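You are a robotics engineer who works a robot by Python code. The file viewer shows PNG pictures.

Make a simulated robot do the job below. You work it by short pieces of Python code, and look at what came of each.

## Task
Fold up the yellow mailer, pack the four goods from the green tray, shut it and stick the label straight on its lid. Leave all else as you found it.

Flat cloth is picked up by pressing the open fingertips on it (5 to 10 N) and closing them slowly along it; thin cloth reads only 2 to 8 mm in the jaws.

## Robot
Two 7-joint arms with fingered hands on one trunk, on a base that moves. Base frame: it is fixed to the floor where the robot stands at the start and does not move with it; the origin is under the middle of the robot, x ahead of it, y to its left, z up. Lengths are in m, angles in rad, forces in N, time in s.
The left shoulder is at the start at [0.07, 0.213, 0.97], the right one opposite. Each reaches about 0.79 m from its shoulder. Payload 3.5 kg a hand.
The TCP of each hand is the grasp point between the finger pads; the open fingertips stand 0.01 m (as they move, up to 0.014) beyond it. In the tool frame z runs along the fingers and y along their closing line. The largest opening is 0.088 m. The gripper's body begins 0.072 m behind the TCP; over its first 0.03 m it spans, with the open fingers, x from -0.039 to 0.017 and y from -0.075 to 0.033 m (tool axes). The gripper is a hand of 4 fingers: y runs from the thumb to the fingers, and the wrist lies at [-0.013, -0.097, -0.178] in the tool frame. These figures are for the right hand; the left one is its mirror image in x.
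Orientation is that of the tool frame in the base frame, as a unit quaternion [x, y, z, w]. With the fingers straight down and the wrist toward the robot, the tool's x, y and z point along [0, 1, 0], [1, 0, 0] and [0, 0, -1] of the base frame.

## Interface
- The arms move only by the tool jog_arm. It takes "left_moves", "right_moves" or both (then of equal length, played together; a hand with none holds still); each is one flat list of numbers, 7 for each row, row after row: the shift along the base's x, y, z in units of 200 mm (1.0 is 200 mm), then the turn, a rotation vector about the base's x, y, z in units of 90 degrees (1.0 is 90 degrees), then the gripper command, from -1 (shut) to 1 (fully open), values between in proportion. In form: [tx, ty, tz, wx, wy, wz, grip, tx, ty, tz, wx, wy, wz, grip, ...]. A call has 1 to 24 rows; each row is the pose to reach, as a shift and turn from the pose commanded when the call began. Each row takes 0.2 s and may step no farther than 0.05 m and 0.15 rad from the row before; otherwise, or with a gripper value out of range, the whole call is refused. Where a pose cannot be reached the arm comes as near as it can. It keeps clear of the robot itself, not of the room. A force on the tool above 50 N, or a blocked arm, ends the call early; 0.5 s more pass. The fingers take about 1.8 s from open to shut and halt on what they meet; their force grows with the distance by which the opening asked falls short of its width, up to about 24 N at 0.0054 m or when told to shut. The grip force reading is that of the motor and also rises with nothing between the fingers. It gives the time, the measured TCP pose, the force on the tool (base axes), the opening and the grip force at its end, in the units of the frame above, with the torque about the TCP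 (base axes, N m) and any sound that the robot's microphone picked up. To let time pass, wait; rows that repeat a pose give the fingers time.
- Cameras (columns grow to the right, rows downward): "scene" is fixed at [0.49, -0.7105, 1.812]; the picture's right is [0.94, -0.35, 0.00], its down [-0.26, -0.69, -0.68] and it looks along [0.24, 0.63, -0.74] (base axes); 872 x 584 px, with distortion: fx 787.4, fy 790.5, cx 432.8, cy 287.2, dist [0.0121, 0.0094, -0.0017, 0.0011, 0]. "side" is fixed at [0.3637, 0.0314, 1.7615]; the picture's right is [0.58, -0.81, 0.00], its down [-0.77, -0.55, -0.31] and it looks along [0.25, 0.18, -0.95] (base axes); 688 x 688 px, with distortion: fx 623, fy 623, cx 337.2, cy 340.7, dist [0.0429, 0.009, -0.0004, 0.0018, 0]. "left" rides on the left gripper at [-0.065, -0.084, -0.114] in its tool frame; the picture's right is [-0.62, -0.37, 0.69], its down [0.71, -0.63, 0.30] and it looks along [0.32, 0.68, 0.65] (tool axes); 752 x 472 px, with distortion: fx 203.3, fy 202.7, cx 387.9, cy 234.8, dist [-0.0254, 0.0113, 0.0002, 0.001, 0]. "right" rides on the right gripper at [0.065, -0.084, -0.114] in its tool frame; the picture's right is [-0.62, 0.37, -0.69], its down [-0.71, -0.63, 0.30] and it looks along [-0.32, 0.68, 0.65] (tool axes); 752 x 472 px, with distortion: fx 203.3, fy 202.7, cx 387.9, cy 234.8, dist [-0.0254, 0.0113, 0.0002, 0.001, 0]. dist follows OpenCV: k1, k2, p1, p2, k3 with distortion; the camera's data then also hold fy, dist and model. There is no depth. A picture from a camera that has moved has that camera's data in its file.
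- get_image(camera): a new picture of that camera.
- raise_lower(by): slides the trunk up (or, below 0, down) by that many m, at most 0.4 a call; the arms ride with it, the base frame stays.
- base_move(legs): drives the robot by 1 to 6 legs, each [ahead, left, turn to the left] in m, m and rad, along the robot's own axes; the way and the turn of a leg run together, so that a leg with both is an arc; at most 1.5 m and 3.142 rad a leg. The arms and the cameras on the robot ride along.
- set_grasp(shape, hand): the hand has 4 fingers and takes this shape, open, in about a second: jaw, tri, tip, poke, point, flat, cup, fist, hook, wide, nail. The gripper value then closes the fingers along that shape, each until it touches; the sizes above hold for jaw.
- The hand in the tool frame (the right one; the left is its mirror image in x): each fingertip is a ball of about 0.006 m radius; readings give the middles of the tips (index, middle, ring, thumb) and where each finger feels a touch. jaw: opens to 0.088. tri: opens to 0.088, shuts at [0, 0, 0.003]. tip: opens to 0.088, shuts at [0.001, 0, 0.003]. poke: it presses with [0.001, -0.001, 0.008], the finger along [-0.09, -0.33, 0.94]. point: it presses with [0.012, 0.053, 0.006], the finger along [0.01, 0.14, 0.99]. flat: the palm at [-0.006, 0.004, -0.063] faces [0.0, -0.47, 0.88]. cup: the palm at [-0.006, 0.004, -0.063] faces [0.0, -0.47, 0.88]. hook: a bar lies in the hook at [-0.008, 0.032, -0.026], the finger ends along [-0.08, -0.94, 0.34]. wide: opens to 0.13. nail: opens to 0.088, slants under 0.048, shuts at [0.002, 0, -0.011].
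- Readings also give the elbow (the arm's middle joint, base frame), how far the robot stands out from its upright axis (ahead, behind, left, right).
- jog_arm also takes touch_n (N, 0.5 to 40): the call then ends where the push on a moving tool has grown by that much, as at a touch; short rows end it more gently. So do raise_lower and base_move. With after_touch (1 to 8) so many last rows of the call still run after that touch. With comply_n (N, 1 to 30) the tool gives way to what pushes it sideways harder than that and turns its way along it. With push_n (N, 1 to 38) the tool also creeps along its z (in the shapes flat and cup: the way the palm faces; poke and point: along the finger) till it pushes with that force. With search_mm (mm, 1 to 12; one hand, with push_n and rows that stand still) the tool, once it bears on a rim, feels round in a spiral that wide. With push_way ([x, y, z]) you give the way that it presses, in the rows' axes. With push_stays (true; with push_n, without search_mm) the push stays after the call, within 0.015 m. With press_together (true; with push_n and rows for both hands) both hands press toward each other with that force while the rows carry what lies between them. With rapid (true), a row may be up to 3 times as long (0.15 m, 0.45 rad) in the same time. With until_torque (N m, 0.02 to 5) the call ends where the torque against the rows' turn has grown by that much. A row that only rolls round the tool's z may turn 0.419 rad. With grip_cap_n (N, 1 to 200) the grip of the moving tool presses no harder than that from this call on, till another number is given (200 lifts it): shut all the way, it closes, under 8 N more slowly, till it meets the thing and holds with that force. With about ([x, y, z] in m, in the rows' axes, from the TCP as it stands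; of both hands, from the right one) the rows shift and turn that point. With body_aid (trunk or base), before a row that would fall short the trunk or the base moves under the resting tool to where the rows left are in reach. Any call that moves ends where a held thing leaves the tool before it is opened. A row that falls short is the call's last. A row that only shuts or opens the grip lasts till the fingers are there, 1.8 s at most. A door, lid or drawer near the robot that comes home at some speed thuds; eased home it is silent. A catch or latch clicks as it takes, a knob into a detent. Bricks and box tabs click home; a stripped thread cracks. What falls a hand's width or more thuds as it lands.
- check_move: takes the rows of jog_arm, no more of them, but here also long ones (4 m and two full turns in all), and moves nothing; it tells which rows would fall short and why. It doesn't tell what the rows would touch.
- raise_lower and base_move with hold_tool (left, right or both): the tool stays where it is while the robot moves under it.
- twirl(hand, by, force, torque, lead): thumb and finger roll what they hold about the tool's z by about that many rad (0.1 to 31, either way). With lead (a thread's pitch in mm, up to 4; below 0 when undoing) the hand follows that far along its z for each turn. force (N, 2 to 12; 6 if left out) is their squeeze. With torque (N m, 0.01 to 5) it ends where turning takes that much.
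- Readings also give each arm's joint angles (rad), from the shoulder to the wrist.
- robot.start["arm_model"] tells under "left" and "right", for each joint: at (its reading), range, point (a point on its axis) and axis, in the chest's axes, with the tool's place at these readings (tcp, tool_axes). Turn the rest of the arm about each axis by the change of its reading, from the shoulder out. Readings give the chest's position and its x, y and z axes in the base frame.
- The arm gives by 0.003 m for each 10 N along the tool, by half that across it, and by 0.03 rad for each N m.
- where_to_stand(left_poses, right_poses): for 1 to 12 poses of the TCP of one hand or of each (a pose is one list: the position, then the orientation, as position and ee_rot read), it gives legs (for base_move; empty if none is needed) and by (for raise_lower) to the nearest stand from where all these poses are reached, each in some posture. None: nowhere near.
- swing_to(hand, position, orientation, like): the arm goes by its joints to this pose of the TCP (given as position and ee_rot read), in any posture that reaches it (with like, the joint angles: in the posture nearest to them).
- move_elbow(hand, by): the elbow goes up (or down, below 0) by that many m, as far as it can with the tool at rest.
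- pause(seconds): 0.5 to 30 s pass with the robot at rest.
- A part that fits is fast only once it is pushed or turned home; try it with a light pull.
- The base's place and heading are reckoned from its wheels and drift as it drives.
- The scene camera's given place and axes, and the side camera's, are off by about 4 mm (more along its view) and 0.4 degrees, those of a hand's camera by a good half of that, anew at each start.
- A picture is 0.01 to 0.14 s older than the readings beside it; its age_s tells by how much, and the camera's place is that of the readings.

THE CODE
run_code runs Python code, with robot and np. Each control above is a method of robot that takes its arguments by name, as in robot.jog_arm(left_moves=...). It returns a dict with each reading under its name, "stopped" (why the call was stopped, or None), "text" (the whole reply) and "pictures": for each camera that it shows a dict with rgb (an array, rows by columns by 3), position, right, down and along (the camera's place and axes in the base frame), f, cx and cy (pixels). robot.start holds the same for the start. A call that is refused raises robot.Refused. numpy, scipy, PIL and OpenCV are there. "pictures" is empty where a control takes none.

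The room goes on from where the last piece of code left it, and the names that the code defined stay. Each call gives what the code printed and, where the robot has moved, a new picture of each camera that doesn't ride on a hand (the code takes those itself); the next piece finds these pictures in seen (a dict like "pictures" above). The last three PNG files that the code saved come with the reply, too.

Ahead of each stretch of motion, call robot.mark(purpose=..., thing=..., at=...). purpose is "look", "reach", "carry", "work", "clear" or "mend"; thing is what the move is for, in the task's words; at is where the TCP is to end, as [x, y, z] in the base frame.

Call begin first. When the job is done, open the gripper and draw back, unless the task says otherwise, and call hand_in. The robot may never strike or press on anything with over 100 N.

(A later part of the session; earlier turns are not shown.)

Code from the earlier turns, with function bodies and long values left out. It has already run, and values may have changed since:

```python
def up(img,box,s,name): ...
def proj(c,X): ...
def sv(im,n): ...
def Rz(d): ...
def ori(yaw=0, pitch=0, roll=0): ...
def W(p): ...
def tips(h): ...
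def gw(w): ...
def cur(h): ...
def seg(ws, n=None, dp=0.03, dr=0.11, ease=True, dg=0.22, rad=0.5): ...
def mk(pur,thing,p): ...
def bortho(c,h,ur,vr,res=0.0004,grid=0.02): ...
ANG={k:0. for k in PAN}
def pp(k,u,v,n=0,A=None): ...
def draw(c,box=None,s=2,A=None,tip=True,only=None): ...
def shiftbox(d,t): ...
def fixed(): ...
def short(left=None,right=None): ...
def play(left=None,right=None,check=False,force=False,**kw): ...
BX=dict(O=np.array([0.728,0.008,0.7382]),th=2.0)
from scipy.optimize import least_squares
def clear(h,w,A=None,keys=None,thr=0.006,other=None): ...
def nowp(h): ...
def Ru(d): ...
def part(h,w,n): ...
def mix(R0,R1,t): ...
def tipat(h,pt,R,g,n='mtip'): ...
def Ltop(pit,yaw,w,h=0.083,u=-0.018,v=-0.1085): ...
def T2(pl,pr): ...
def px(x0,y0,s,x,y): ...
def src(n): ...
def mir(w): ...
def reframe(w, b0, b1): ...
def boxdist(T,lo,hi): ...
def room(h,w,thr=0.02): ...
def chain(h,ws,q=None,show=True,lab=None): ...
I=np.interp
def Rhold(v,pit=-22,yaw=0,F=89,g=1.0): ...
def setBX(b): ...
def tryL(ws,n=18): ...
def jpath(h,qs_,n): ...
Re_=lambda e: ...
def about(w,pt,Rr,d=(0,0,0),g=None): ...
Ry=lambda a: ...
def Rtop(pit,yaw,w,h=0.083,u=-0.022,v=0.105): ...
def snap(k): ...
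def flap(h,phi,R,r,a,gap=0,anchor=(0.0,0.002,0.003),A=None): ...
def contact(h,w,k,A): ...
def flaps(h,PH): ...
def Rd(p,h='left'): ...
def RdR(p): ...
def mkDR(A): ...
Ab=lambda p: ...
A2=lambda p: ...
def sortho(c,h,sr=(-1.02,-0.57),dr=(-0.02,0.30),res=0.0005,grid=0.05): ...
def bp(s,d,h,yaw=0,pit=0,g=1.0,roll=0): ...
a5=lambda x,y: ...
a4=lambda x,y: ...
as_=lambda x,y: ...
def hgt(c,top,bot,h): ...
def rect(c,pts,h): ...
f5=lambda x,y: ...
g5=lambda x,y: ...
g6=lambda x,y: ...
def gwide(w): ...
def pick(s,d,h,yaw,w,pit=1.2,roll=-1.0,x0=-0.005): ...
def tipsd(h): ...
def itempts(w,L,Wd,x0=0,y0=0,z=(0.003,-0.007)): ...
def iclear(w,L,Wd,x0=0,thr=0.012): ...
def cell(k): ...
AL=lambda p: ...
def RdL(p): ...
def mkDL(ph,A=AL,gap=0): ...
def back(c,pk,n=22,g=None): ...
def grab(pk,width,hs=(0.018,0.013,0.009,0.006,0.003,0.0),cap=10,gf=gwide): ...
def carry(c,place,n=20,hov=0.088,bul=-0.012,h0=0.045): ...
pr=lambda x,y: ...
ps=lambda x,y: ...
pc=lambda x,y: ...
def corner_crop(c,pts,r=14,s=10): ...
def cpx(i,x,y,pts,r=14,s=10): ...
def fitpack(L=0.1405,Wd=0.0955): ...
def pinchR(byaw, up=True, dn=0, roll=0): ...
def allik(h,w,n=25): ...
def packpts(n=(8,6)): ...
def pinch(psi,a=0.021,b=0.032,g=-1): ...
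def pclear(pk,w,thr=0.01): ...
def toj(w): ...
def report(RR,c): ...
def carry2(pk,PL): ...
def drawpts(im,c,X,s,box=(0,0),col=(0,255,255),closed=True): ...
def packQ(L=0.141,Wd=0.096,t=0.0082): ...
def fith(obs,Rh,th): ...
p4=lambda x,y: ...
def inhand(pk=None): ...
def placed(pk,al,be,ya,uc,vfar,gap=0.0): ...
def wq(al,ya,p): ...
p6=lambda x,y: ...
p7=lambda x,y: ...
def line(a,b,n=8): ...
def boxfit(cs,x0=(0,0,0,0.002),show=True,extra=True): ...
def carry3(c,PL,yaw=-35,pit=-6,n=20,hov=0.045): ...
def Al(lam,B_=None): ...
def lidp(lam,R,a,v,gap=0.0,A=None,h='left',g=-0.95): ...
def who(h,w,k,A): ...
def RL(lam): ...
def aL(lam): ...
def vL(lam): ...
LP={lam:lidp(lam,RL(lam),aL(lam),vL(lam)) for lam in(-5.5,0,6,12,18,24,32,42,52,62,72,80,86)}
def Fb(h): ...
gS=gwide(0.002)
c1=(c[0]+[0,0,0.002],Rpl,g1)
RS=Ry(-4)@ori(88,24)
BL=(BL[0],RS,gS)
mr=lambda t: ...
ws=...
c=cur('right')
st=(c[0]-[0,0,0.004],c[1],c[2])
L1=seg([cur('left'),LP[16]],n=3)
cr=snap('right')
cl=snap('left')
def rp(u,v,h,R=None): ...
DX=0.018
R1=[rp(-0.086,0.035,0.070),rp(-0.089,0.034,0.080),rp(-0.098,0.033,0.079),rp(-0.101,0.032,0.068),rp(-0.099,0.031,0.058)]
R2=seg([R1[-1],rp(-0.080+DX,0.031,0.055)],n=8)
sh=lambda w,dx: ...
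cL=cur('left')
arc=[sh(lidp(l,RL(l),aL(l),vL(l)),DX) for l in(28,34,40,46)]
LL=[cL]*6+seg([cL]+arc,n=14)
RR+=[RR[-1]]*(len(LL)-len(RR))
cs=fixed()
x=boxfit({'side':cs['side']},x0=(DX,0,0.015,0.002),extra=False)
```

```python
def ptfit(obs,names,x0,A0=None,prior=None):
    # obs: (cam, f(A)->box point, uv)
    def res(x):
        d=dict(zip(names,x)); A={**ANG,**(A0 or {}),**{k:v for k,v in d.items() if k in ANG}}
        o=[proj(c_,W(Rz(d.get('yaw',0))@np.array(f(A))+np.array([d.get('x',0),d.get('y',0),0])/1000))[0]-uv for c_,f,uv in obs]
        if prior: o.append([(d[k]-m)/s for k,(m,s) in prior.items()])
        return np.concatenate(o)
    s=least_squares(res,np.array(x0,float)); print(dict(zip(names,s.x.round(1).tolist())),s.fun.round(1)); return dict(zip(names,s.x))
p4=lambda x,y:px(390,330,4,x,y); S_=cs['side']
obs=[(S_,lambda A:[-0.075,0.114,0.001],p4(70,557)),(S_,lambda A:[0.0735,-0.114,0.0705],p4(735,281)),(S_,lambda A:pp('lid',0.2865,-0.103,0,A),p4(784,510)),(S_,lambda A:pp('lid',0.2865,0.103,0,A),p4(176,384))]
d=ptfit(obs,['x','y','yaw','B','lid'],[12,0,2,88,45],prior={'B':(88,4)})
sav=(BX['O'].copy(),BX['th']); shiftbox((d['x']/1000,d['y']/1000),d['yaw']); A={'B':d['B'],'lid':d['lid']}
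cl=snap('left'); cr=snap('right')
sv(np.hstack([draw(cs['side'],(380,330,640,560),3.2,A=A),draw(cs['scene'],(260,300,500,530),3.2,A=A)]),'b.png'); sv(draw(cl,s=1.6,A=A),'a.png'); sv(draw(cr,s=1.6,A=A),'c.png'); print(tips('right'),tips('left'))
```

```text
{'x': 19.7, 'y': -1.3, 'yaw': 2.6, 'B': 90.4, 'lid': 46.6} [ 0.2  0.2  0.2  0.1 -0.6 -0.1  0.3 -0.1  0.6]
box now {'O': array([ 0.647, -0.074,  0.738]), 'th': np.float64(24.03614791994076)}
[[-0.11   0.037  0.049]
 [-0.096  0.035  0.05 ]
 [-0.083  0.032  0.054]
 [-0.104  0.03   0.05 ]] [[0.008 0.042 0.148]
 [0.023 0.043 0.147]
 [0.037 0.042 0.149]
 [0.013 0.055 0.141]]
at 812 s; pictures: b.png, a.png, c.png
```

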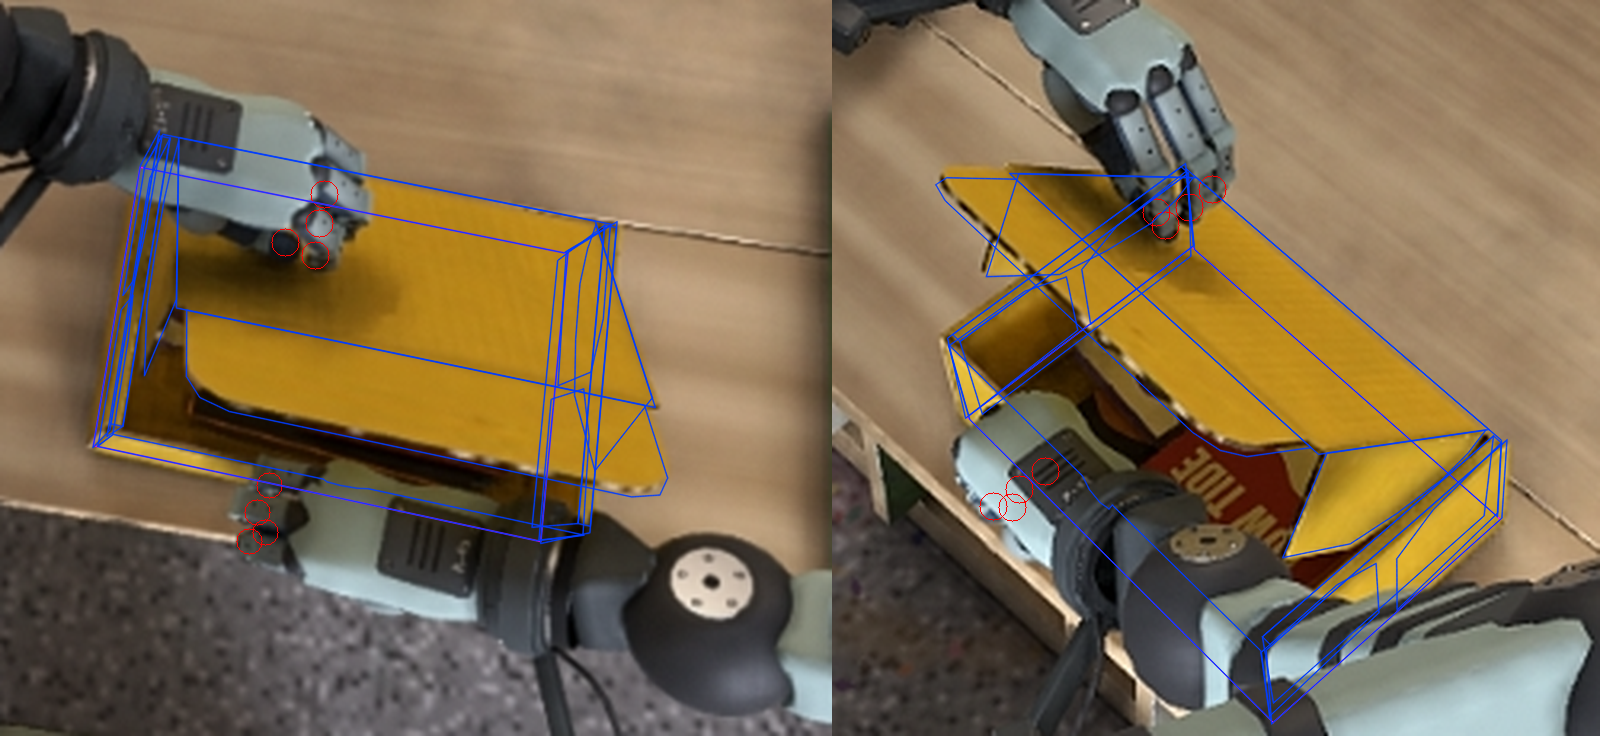

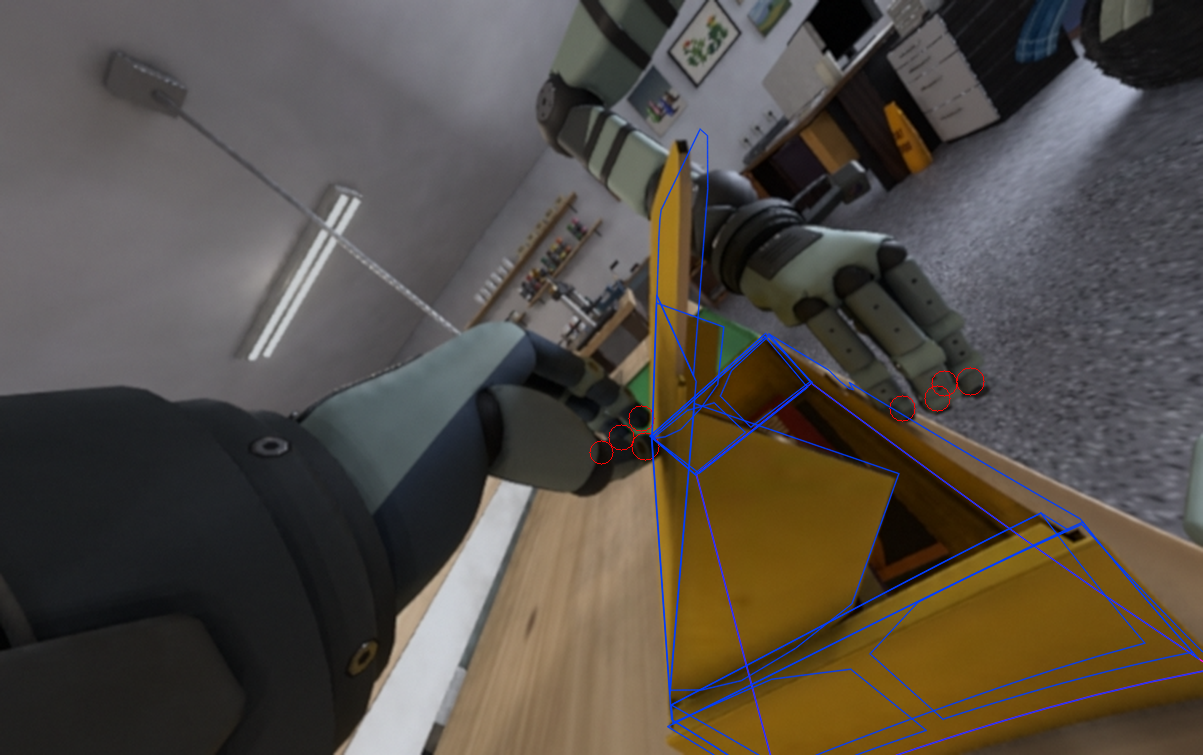

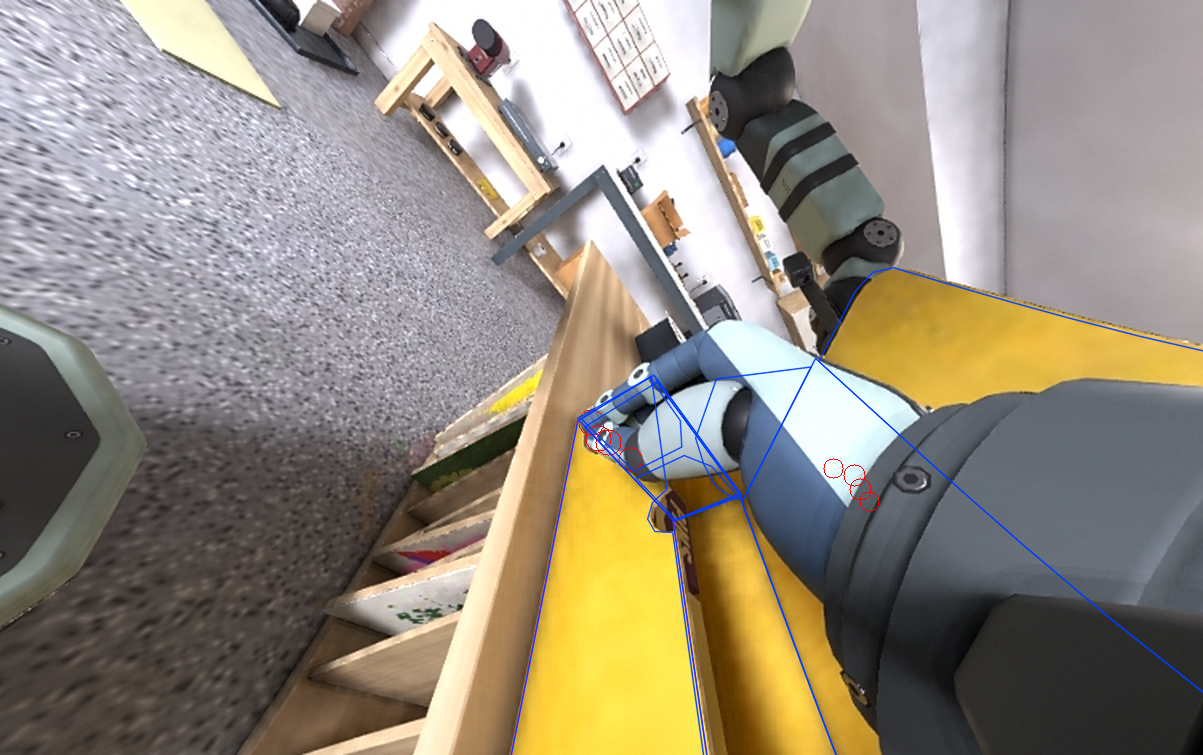

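```python
ANG.update(B=90,lid=46,F=90)
def Al(lam,B_=None):
    b=I(lam,[55,85],[90.5,86]) if B_ is None else B_
    return {'B':float(b),'lid':float(lam+90-b)}
cL=cur('left'); cR=cur('right')
lams=[47,48,49,50,51,52,54,56,59,63,67,71,75,79,82,84.5,86,86.5]
LL=[lidp(l,RL(l),aL(l),vL(l)) for l in lams]
off=cL[0]-lidp(46,RL(46),aL(46),vL(46))[0]; print(off.round(4))
LL=[(w[0]+off*I(i,[0,8],[1,0]),mix(cL[1],w[1],I(i,[0,5],[0.2,1])),w[2]) for i,w in enumerate(LL)]
WT=(np.array([-0.122,-0.138,0.095]),RS,gS)
RR=seg([(cR[0],cR[1],gS),(cR[0]+[-0.012,-0.02,0.002],RS,gS),(np.array([-0.122,-0.10,0.07]),RS,gS),WT],n=9); RR+=[WT]*(len(LL)-len(RR))
for l,a_,b_ in zip(lams,LL,RR): 
    o=clear('right',toj(b_),Al(l),keys=['lid','tuck','dR','F','oR'],thr=0.012,other=a_)
    if o: print(l,o)
s_=short(left=LL,right=RR); print(s_)
if not s_:
    mk('work','lid of the mailer',LL[-1][0])
    r=play(left=LL,right=RR)
    cs=fixed(); cl=snap('left'); cr=snap('right'); A=Al(86.5)
    sv(np.hstack([draw(cs['side'],(380,330,640,560),3.2,A=A),draw(cs['scene'],(260,320,500,550),3.2,A=A)]),'b.png'); sv(draw(cl,s=1.6,A=A),'a.png'); sv(draw(cr,s=1.6,A=A),'c.png')
```

```text
[ 0.003  0.002 -0.   ]
47 ['F:rdip 7']
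None
t 816.8 stopped: None
  l box [-0.     0.035  0.088] F [ 0.3 -0.7  1.9] w 0.0034 gf 0.1 q [1.065, 0.663, 1.848, 1.546, 0.696, -0.482, -2.328]
  r box [-0.12  -0.139  0.094] F [-0.1  0.4  0.6] w 0.0 gf 10.0 q [2.238, 1.054, 0.045, 2.199, -0.257, -0.435, -2.189]
  | left_touch: [-, -, -, [-0.0013, -0.0111, 0.0102]]
at 817 s; pictures: scene, side, b.png, a.png, c.png
```

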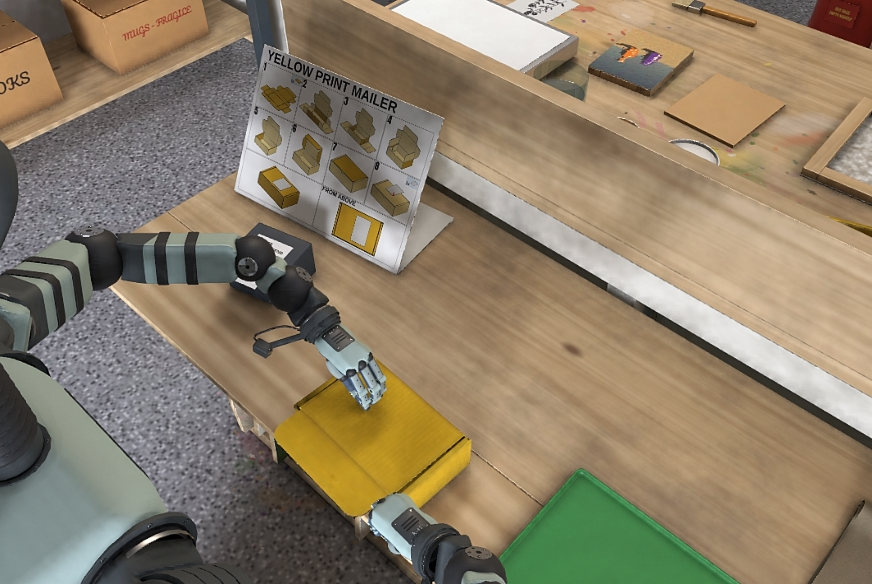

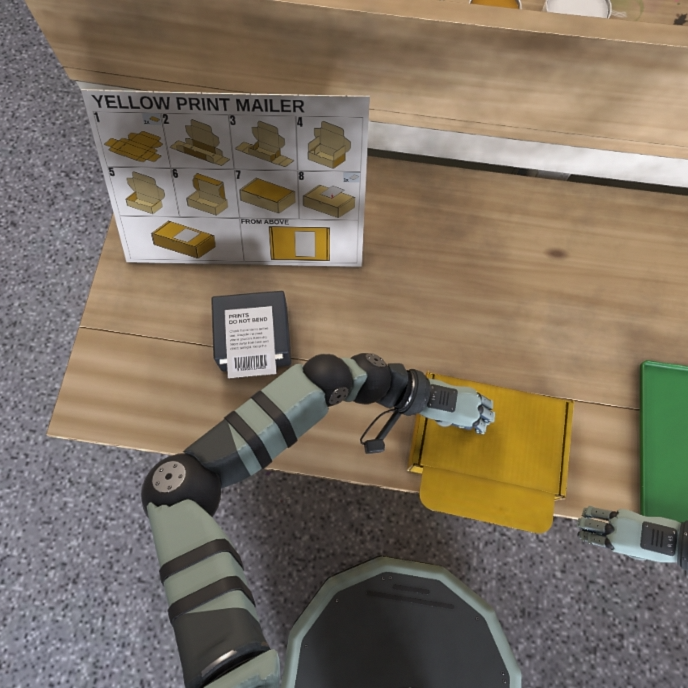

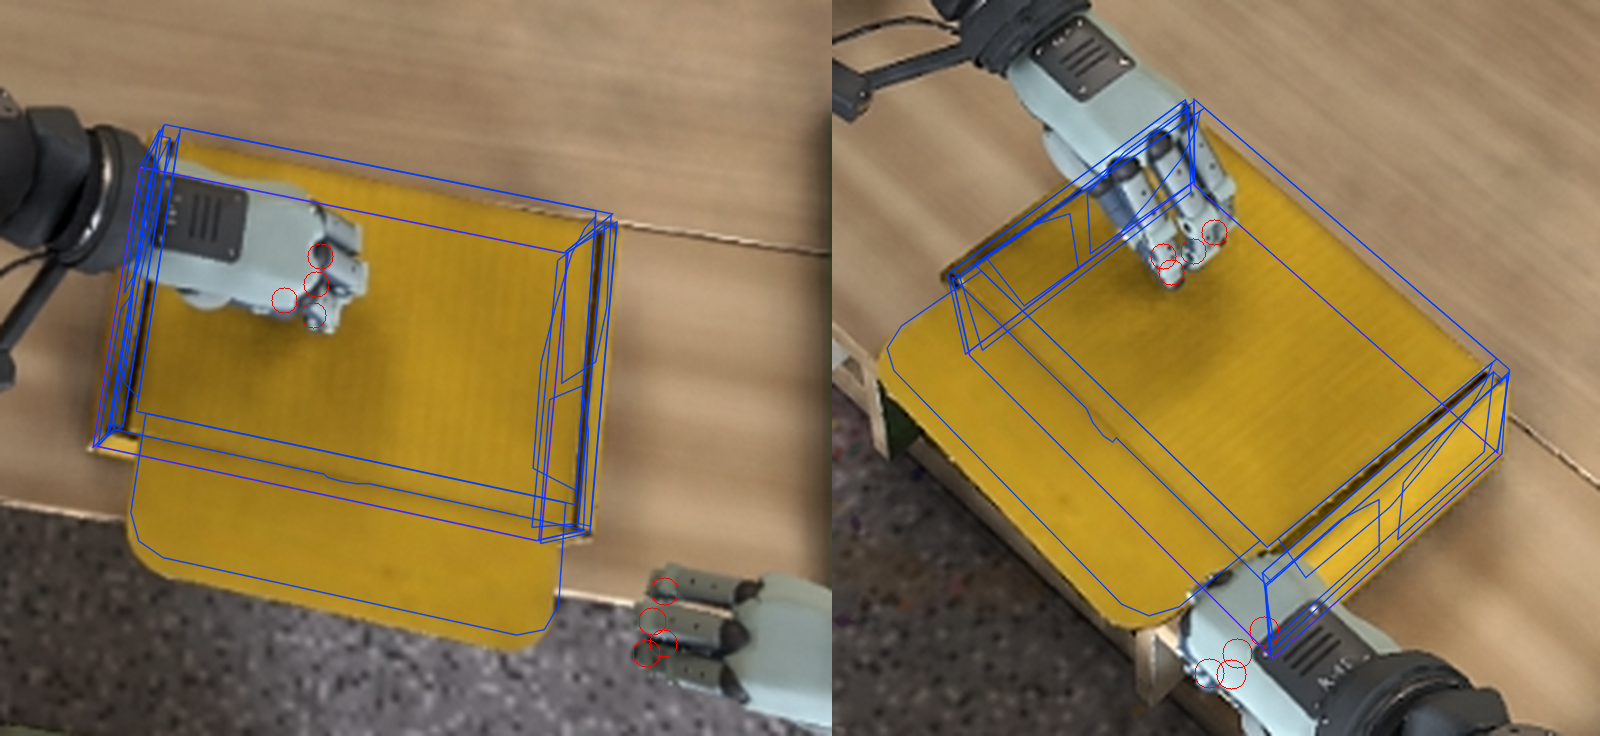

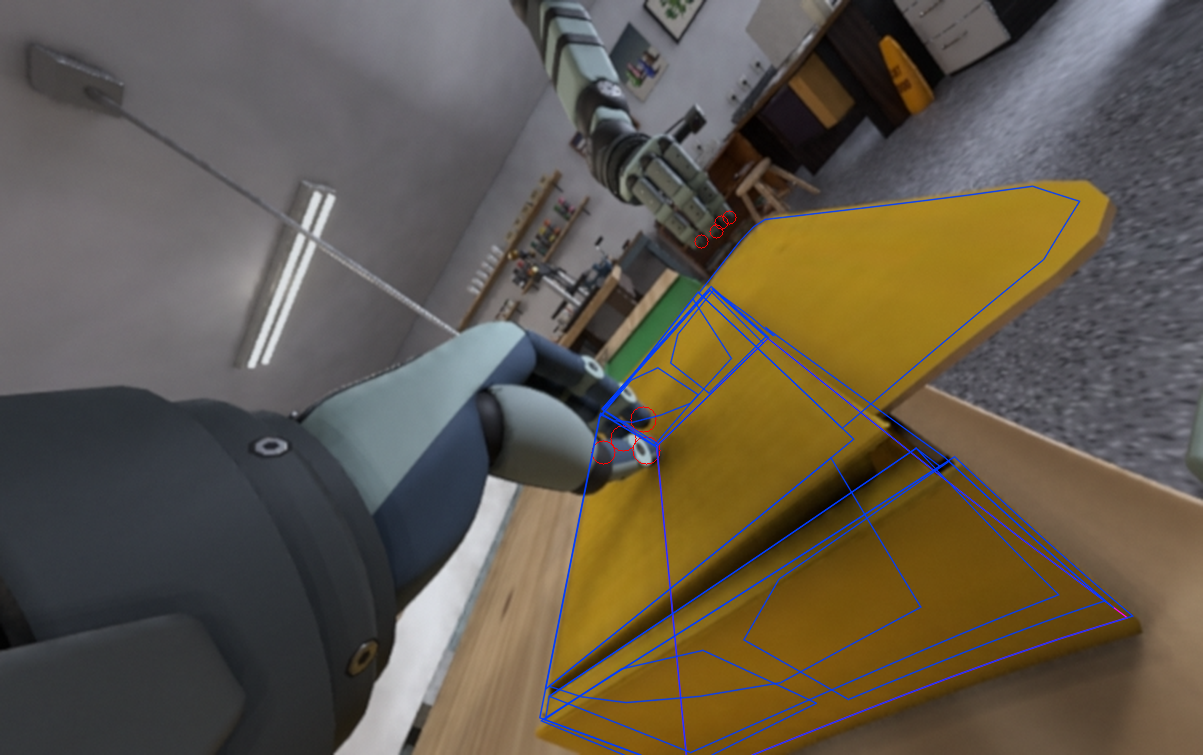

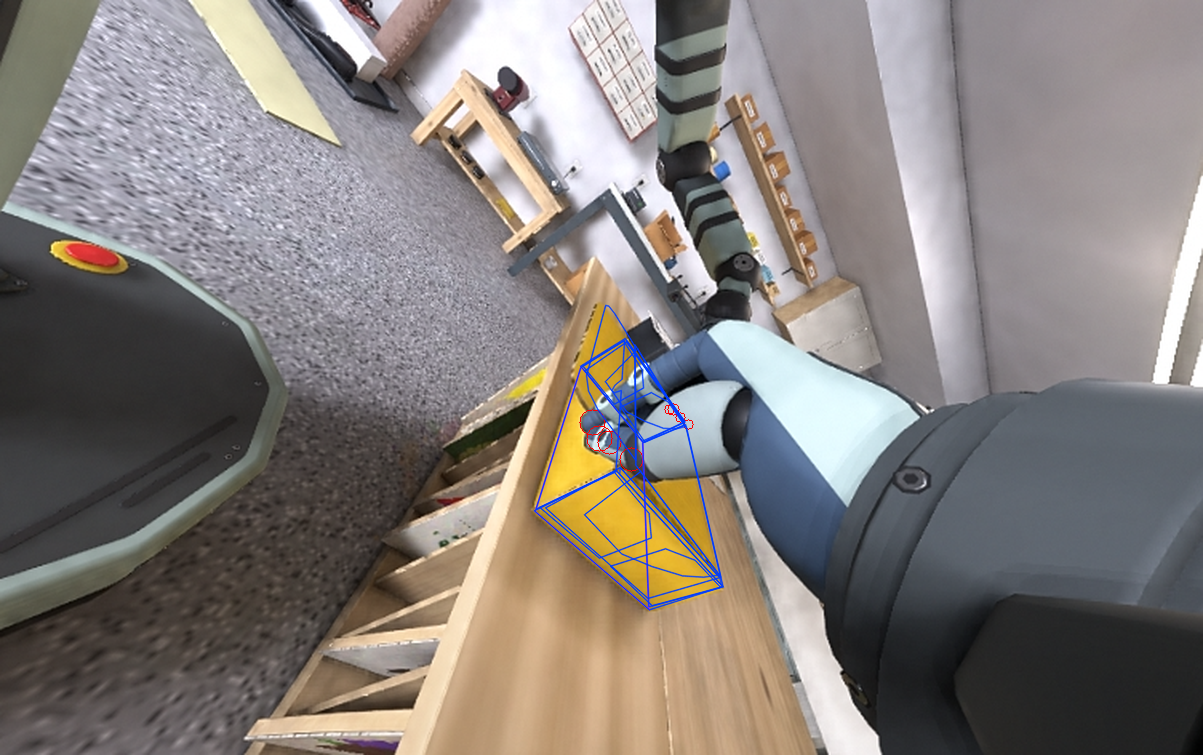

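```python
sv(bortho(cs['side'],0.0705,(-0.15,0.10),(-0.14,0.14),res=0.0003,grid=0.01),'a.png')
sv(bortho(cs['scene'],0.0705,(-0.15,0.10),(-0.14,0.14),res=0.0003,grid=0.01),'b.png')
sv(bortho(cl,0.0705,(-0.15,0.10),(-0.14,0.14),res=0.0003,grid=0.01),'c.png')
```

```text
at 817 s; pictures: a.png, b.png, c.png
```

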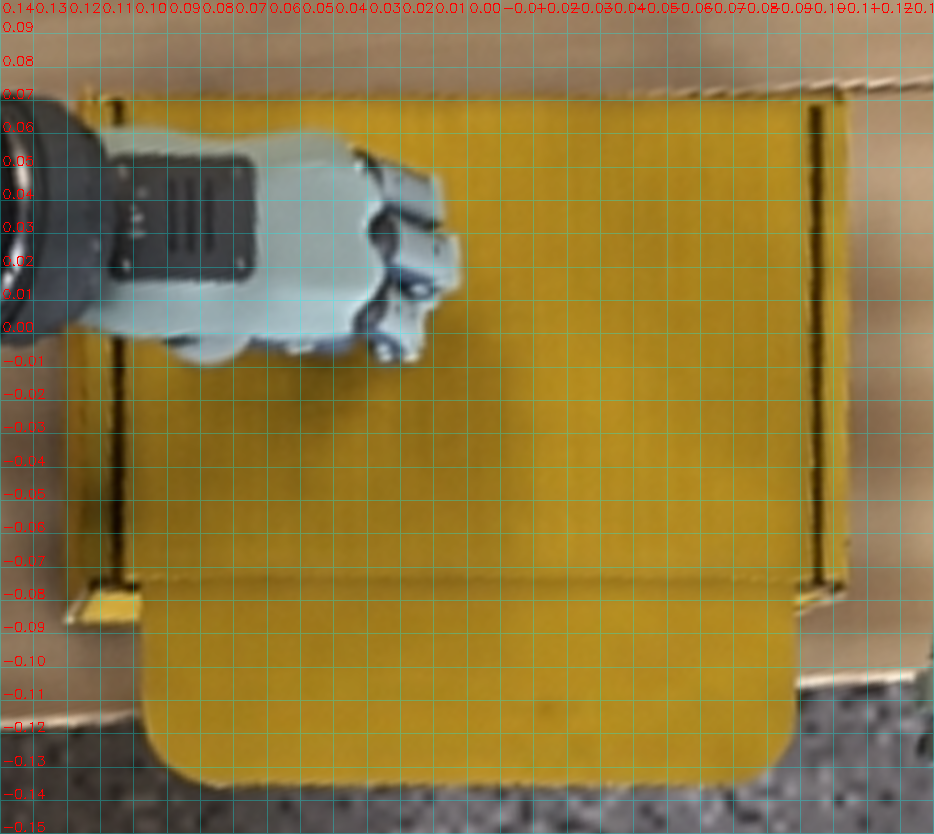

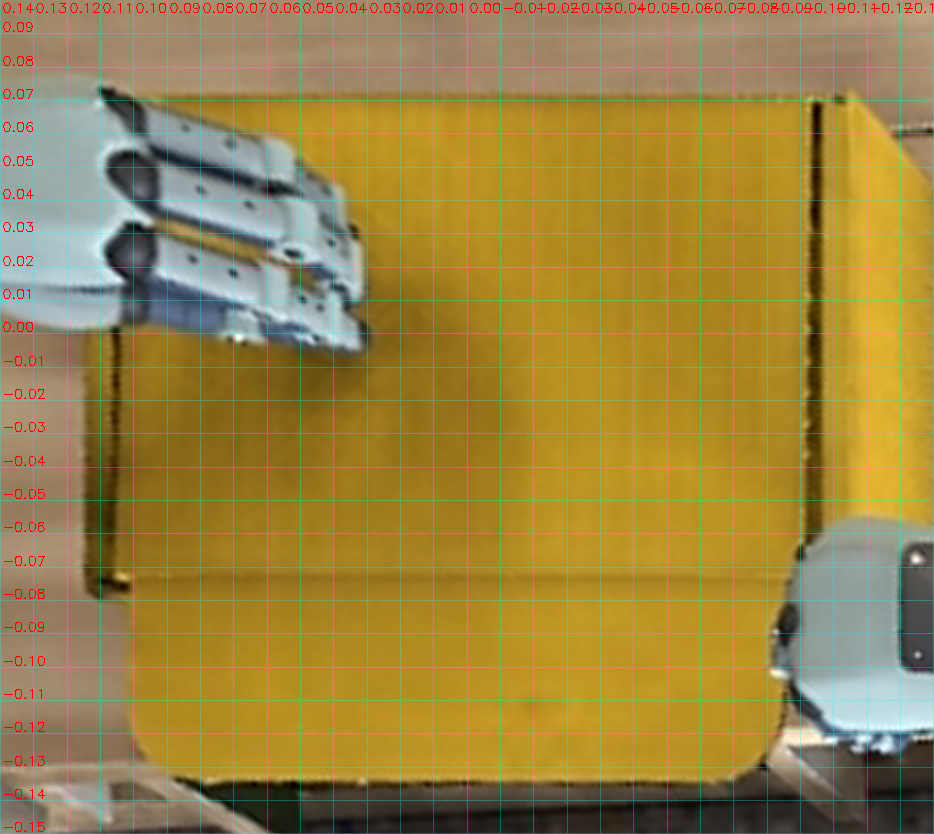

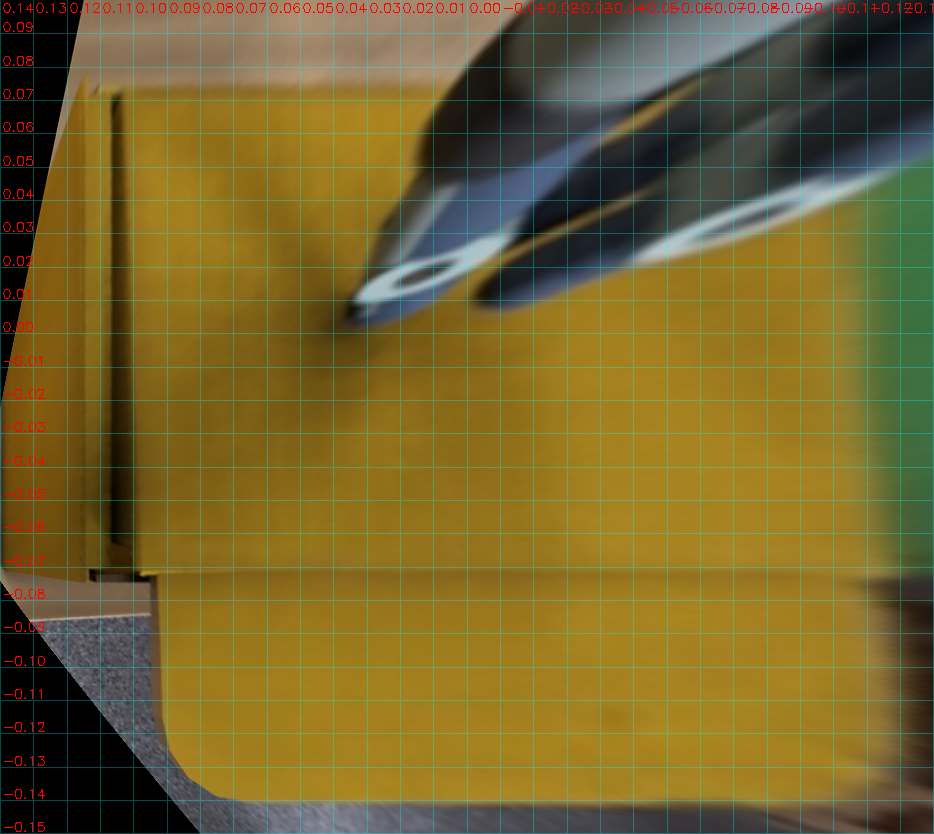

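```python
ANG.update(B=91.5,F=89.5,lid=86)
Fp=np.array([-0.0765,0.069])
def Adt(dl,b,tau): return {'B':b,'lid':180-b-dl,'tuck':tau}
def tau_f(dl,b,gap=0.0):
    T=pp('lid',0.2865,0,0,Adt(dl,b,0))[[0,2]]; d=T-Fp; return np.degrees(np.arctan2(d[1],d[0])-np.arcsin(min(1,(0.001+gap)/np.linalg.norm(d))))+dl
def ringp(dl,b,tau,r,v=-0.002,press=0.0):
    A=Adt(dl,b,tau); q=pp('tuck',0.2865+r,v,-(0.001+0.0063-press),A); return rp(*q),A
ST_=[(1.0,91.5,None),(1.6,91.5,None),(2.4,91.5,None),(3.5,91.5,None),(5,91.5,None),(8,91.5,None),(12,91.5,None),(16,91,None),(20,88.5,None),(24,85,None),(27.5,82.5,94),(27.5,82.5,99),(24,82.5,98.5),(20.5,82.5,97)]
TP=[]
for dl,b,tau in [(0.3,91.5,0)]+ST_:
    tau=tau_f(dl,b,0.0015 if dl>=12 else 0) if tau is None else tau; r_=0.053-0.0063*np.radians(tau-dl)
    w,A=ringp(dl,b,tau,r_); TP.append((w,A))
    print(dl,b,round(tau,1),'ring',part('right',toj(w),'rtip').round(4),'tip',pp('tuck',0.35,0,0,A).round(4),clear('right',toj(w),A,keys=['F','lid'],thr=0.005),[(n,float(d)) for n,d in who('right',toj(w),'tuck',A)])
RH=ori(-89,30)
def hingep(u,h=0.0705,v=0.02): return (tipat('left',(u,v,h+0.0075),RH,-0.95,'ttip')[0],RH,-0.95)
print(tips('left'),hingep(0.069)[0])
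for w,A in TP[::3]: print(clear('left',hingep(0.069+(0.0105 if A['B']<85 else 0)),A,keys=['lid','dL','tuck'],thr=0.008,other=toj(w)))
print(short(right=[t[0] for t in TP]),short(left=[hingep(0.069),hingep(0.08)]))
```

```text
0.3 91.5 0 ring [-0.125 -0.002  0.078] tip [-0.135  0.     0.07 ] [] [('mtip', -2.5), ('rtip', 0.0), ('ttip', 4.5)]
1.0 91.5 22.0 ring [-0.122 -0.002  0.06 ] tip [-0.131  0.     0.049] [] [('rtip', 0.0), ('mtip', 1.6), ('ttip', 5.6)]
1.6 91.5 35.4 ring [-0.117 -0.002  0.052] tip [-0.124  0.     0.038] [] [('rtip', 0.0), ('mtip', 4.6), ('ttip', 7.8)]
2.4 91.5 48.2 ring [-0.11  -0.002  0.046] tip [-0.116  0.     0.03 ] [] [('rtip', -0.0), ('rdip', 6.9), ('mtip', 7.3)]
3.5 91.5 59.5 ring [-0.104 -0.002  0.043] tip [-0.107  0.     0.025] [] [('rtip', -0.0), ('rdip', 5.5), ('mtip', 9.3)]
5 91.5 68.8 ring [-0.098 -0.002  0.044] tip [-0.099  0.     0.025] [] [('rtip', 0.0), ('rdip', 4.4), ('rmid', 8.5)]
8 91.5 78.7 ring [-0.092 -0.002  0.049] tip [-0.091  0.     0.029] [] [('rtip', -0.0), ('rdip', 3.2), ('rmid', 6.3)]
12 91.5 82.9 ring [-0.09  -0.002  0.059] tip [-0.089  0.     0.039] [] [('rtip', 0.0), ('rdip', 3.2), ('rmid', 6.2)]
16 91 87.4 ring [-0.087 -0.002  0.069] tip [-0.086  0.     0.049] [] [('rtip', -0.0), ('rdip', 3.1), ('rmid', 6.0)]
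20 88.5 88.4 ring [-0.083 -0.002  0.079] tip [-0.083  0.     0.06 ] [] [('rtip', 0.0), ('rdip', 3.6), ('rmid', 7.0)]
24 85 88.8 ring [-0.078 -0.002  0.089] tip [-0.079  0.     0.07 ] [] [('rtip', -0.0), ('rdip', 4.2), ('rmid', 8.2)]
27.5 82.5 94 ring [-0.07  -0.002  0.096] tip [-0.07   0.     0.077] [] [('rtip', -0.0), ('rdip', 3.9), ('rmid', 7.7)]
27.5 82.5 99 ring [-0.066 -0.002  0.095] tip [-0.065  0.     0.075] [] [('rtip', -0.0), ('rdip', 3.1), ('rmid', 6.0)]
24 82.5 98.5 ring [-0.068 -0.002  0.086] tip [-0.066  0.     0.066] [] [('rtip', 0.0), ('rdip', 2.6), ('rmid', 5.0)]
20.5 82.5 97 ring [-0.069 -0.002  0.078] tip [-0.067  0.     0.058] [] [('rtip', 0.0), ('rdip', 2.2), ('rmid', 4.3)]
[[-0.005  0.028  0.088]
 [ 0.009  0.029  0.089]
 [ 0.023  0.029  0.091]
 [ 0.001  0.042  0.081]] [0.069 0.014 0.084]
['lid:ttip 1']
['lid:ttip 0']
['lid:ttip 0']
['lid:ttip -2']
['lid:ttip -1']
None None
at 817 s; pictures: scene, side
```

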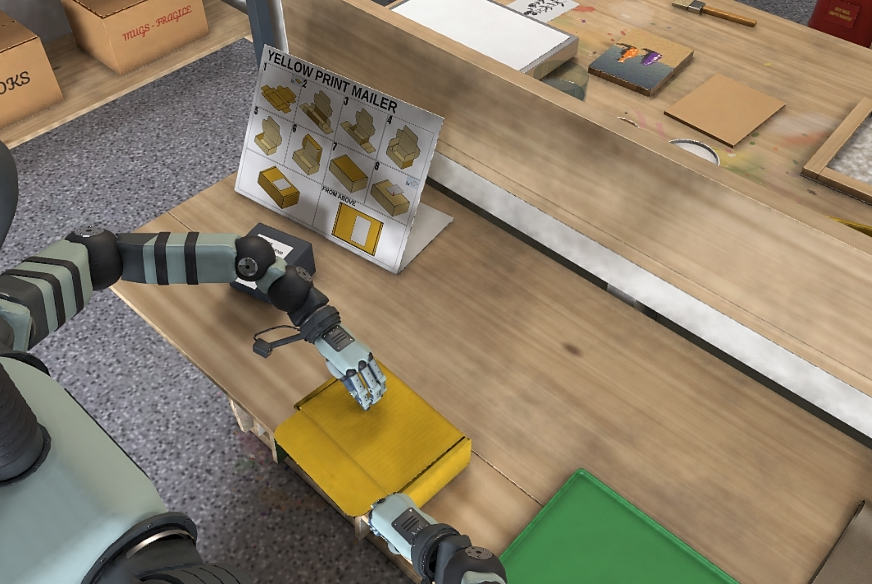

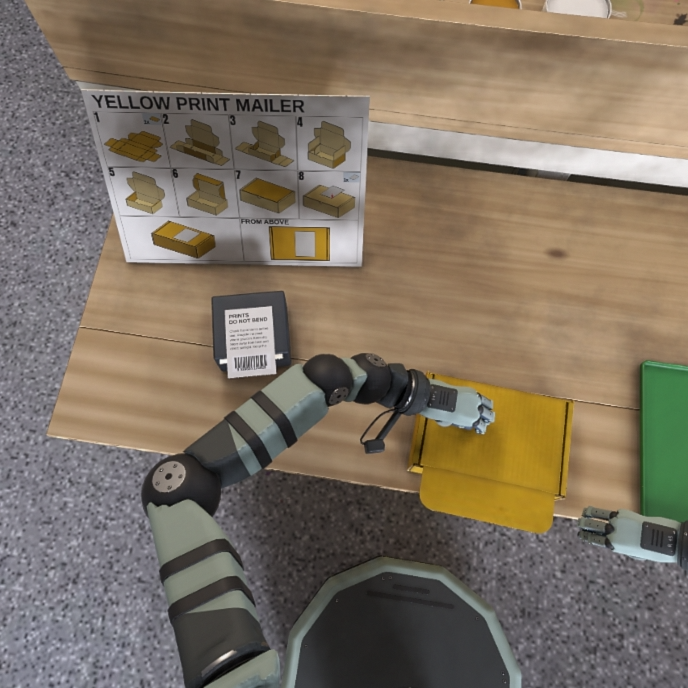

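```python
cR=cur('right'); cL=cur('left'); t0=rp(-0.124,-0.002,0.082)
RR=seg([(cR[0],cR[1],gS),(np.array([-0.135,-0.09,0.104]),RS,gS),(t0[0]+[0,-0.006,0.018],RS,gS),t0],n=10)
for w in RR:
    o=clear('right',toj(w),{'B':91.5,'lid':85.5},keys=['tuck','lid','F'],thr=0.008,other=nowp('left'))
    if o: print(w[0].round(3),o)
HP=hingep(0.0685,0.0725)
LL=seg([cL,(cL[0]+[0.012,-0.004,0.004],RH,-0.95),(HP[0]+[-0.008,0,0.006],RH,-0.95),HP],n=7)
mk('reach','tuck flap of the lid',t0[0])
r=play(right=RR+[t0]*7,left=[cL]*10+LL)
c=cur('left')
mk('work','mailer (pin it at the hinge)',c[0])
r=play(left=[c]*6,push_n=16,push_way=[0,0,-1],push_stays=True)
print(tips('left'),tips('right'))
cs=fixed(); cl=snap('left'); A=Adt(0.5,91.5,0); sv(draw(cl,s=1.6,A=A),'a.png'); sv(bortho(cs['side'],0.0705,(-0.15,0.10),(-0.14,0.14),res=0.0003,grid=0.01),'b.png')
```

```text
[-0.141 -0.049  0.099] ['tuck:ttip 8']
[-0.144 -0.032  0.098] ['tuck:ttip 7']
[-0.146 -0.019  0.093] ['tuck:ttip 5']
[-0.147 -0.011  0.086] ['tuck:mtip 0']
[-0.147 -0.008  0.078] ['tuck:rtip -5']
t 820.7 stopped: None
  l box [0.069 0.014 0.086] F [ 0.4 -1.   0.2] w 0.0027 gf 0.0 q [1.201, 0.428, 1.756, 1.127, 0.724, -0.637, -2.398]
  r box [-0.147 -0.007  0.078] F [-1.3  0.7  0.8] w 0.0 gf 10.2 q [1.836, 0.7, 0.415, 2.307, -0.407, 0.059, -2.087]
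t 822.4 stopped: None
  l box [0.07  0.017 0.08 ] F [-1.   5.6 16.8] w 0.0031 gf 0.0 q [1.199, 0.417, 1.737, 1.094, 0.707, -0.663, -2.41]
  r box [-0.148 -0.006  0.078] F [-0.2  0.8  1. ] w 0.0 gf 10.3 q [1.834, 0.698, 0.415, 2.302, -0.407, 0.056, -2.084]
  | left_mean force: [-2.1, 3.46, 11.31]
  | left_still pressing with: 16
  | left_touch: [-, -, -, [-0.0036, -0.0042, 0.0078]]
  | right_mean force: [-0.52, -0.2, 0.13]
[[0.065 0.009 0.08 ]
 [0.079 0.011 0.081]
 [0.093 0.012 0.084]
 [0.069 0.019 0.078]] [[-0.153 -0.002  0.076]
 [-0.139 -0.003  0.076]
 [-0.126 -0.005  0.081]
 [-0.147 -0.008  0.077]]
at 822 s; pictures: scene, side, a.png, b.png
```

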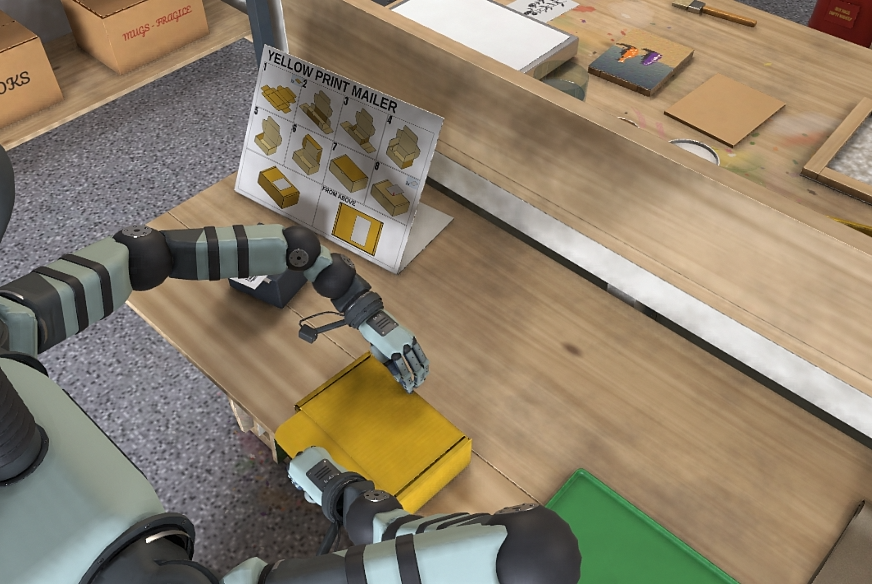

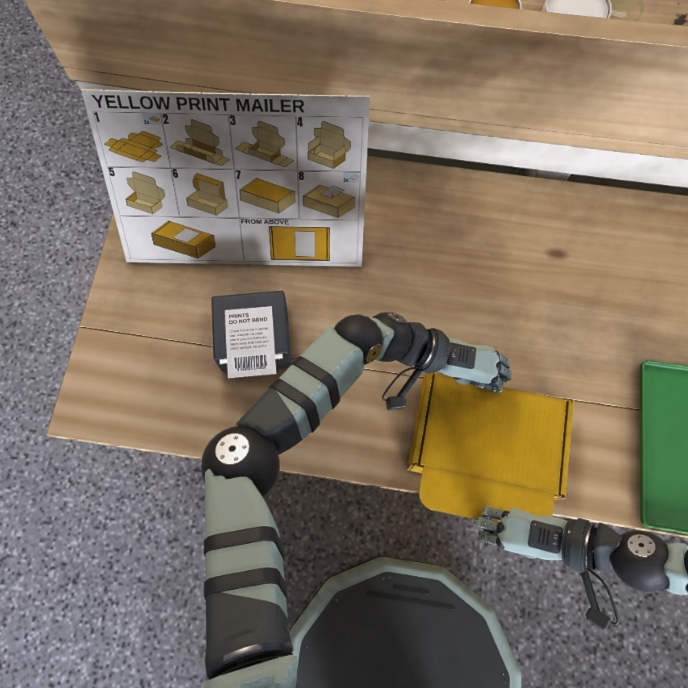

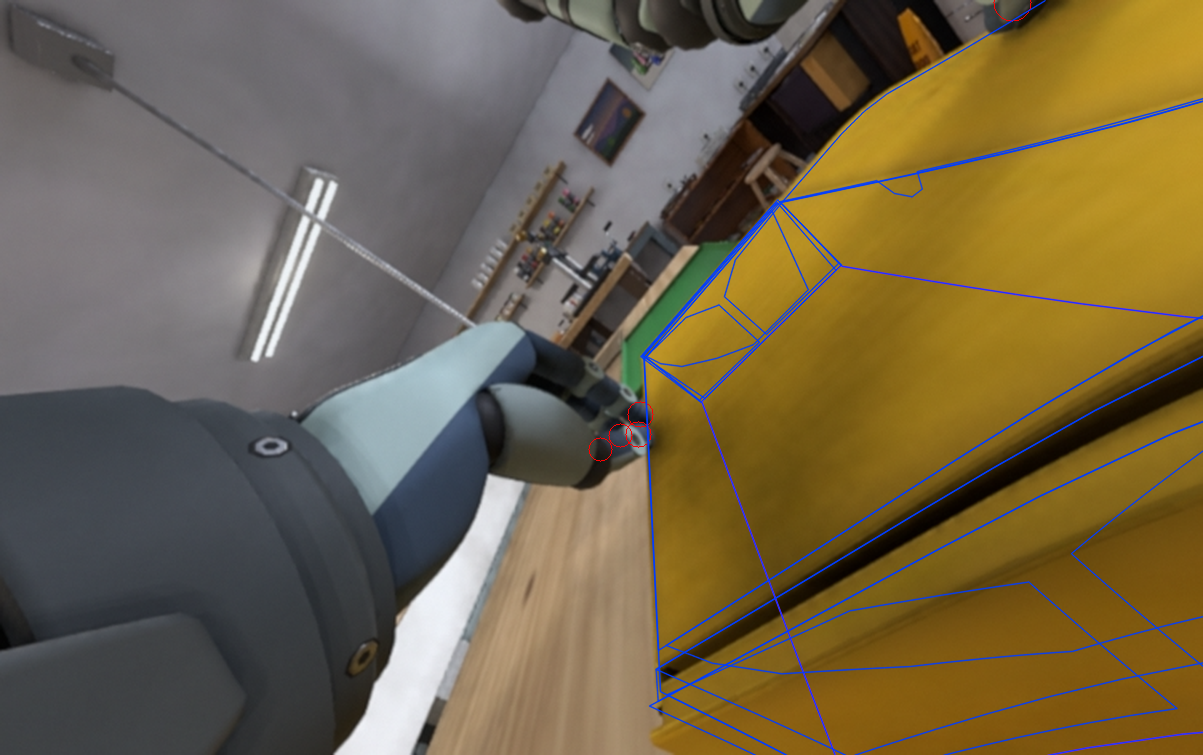

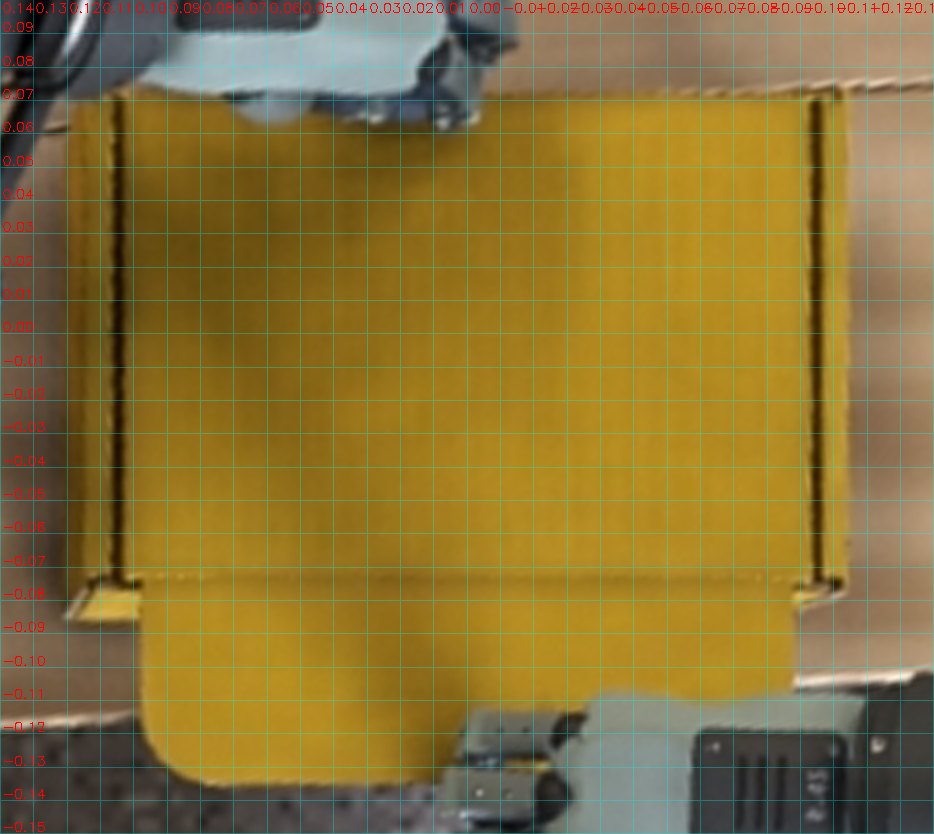

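```python
cR=cur('right')
RR=seg([(cR[0],RS,gS)]+[t[0] for t in TP[1:9]],n=18,rad=0.15)
mk('work','tuck flap of the lid',RR[-1][0])
r=play(right=RR,touch_n=18)
print(tips('left'),tips('right'))
cs=fixed(); cl=snap('left'); cr=snap('right'); A=TP[8][1]
sv(draw(cl,s=1.6,A=A),'a.png'); sv(draw(cr,s=1.6,A=A),'c.png'); sv(np.hstack([draw(cs['side'],(380,330,640,560),3.2,A=A),draw(cs['scene'],(260,320,500,550),3.2,A=A)]),'b.png')
```

```text
t 826.6 stopped: None
  l box [0.071 0.015 0.084] F [ 2.6 -1.  13.6] w 0.0062 gf 0.0 q [1.203, 0.419, 1.738, 1.101, 0.705, -0.656, -2.405]
  r box [-0.111 -0.007  0.064] F [-3.6 -0.5  1.8] w 0.0 gf 9.6 q [1.799, 0.665, 0.442, 2.149, -0.426, -0.051, -2.023]
  | left_still pressing with: 16
  | left_touch: [-, -, -, [-0.0026, -0.0087, 0.0085]]
  | right_touch: [-, -, [-0.0259, -0.0009, 0.0042], -]
[[0.065 0.006 0.084]
 [0.081 0.009 0.085]
 [0.094 0.009 0.088]
 [0.072 0.021 0.08 ]] [[-0.116 -0.002  0.062]
 [-0.102 -0.003  0.062]
 [-0.088 -0.008  0.066]
 [-0.11  -0.009  0.062]]
at 827 s; pictures: scene, side, a.png, c.png, b.png
```

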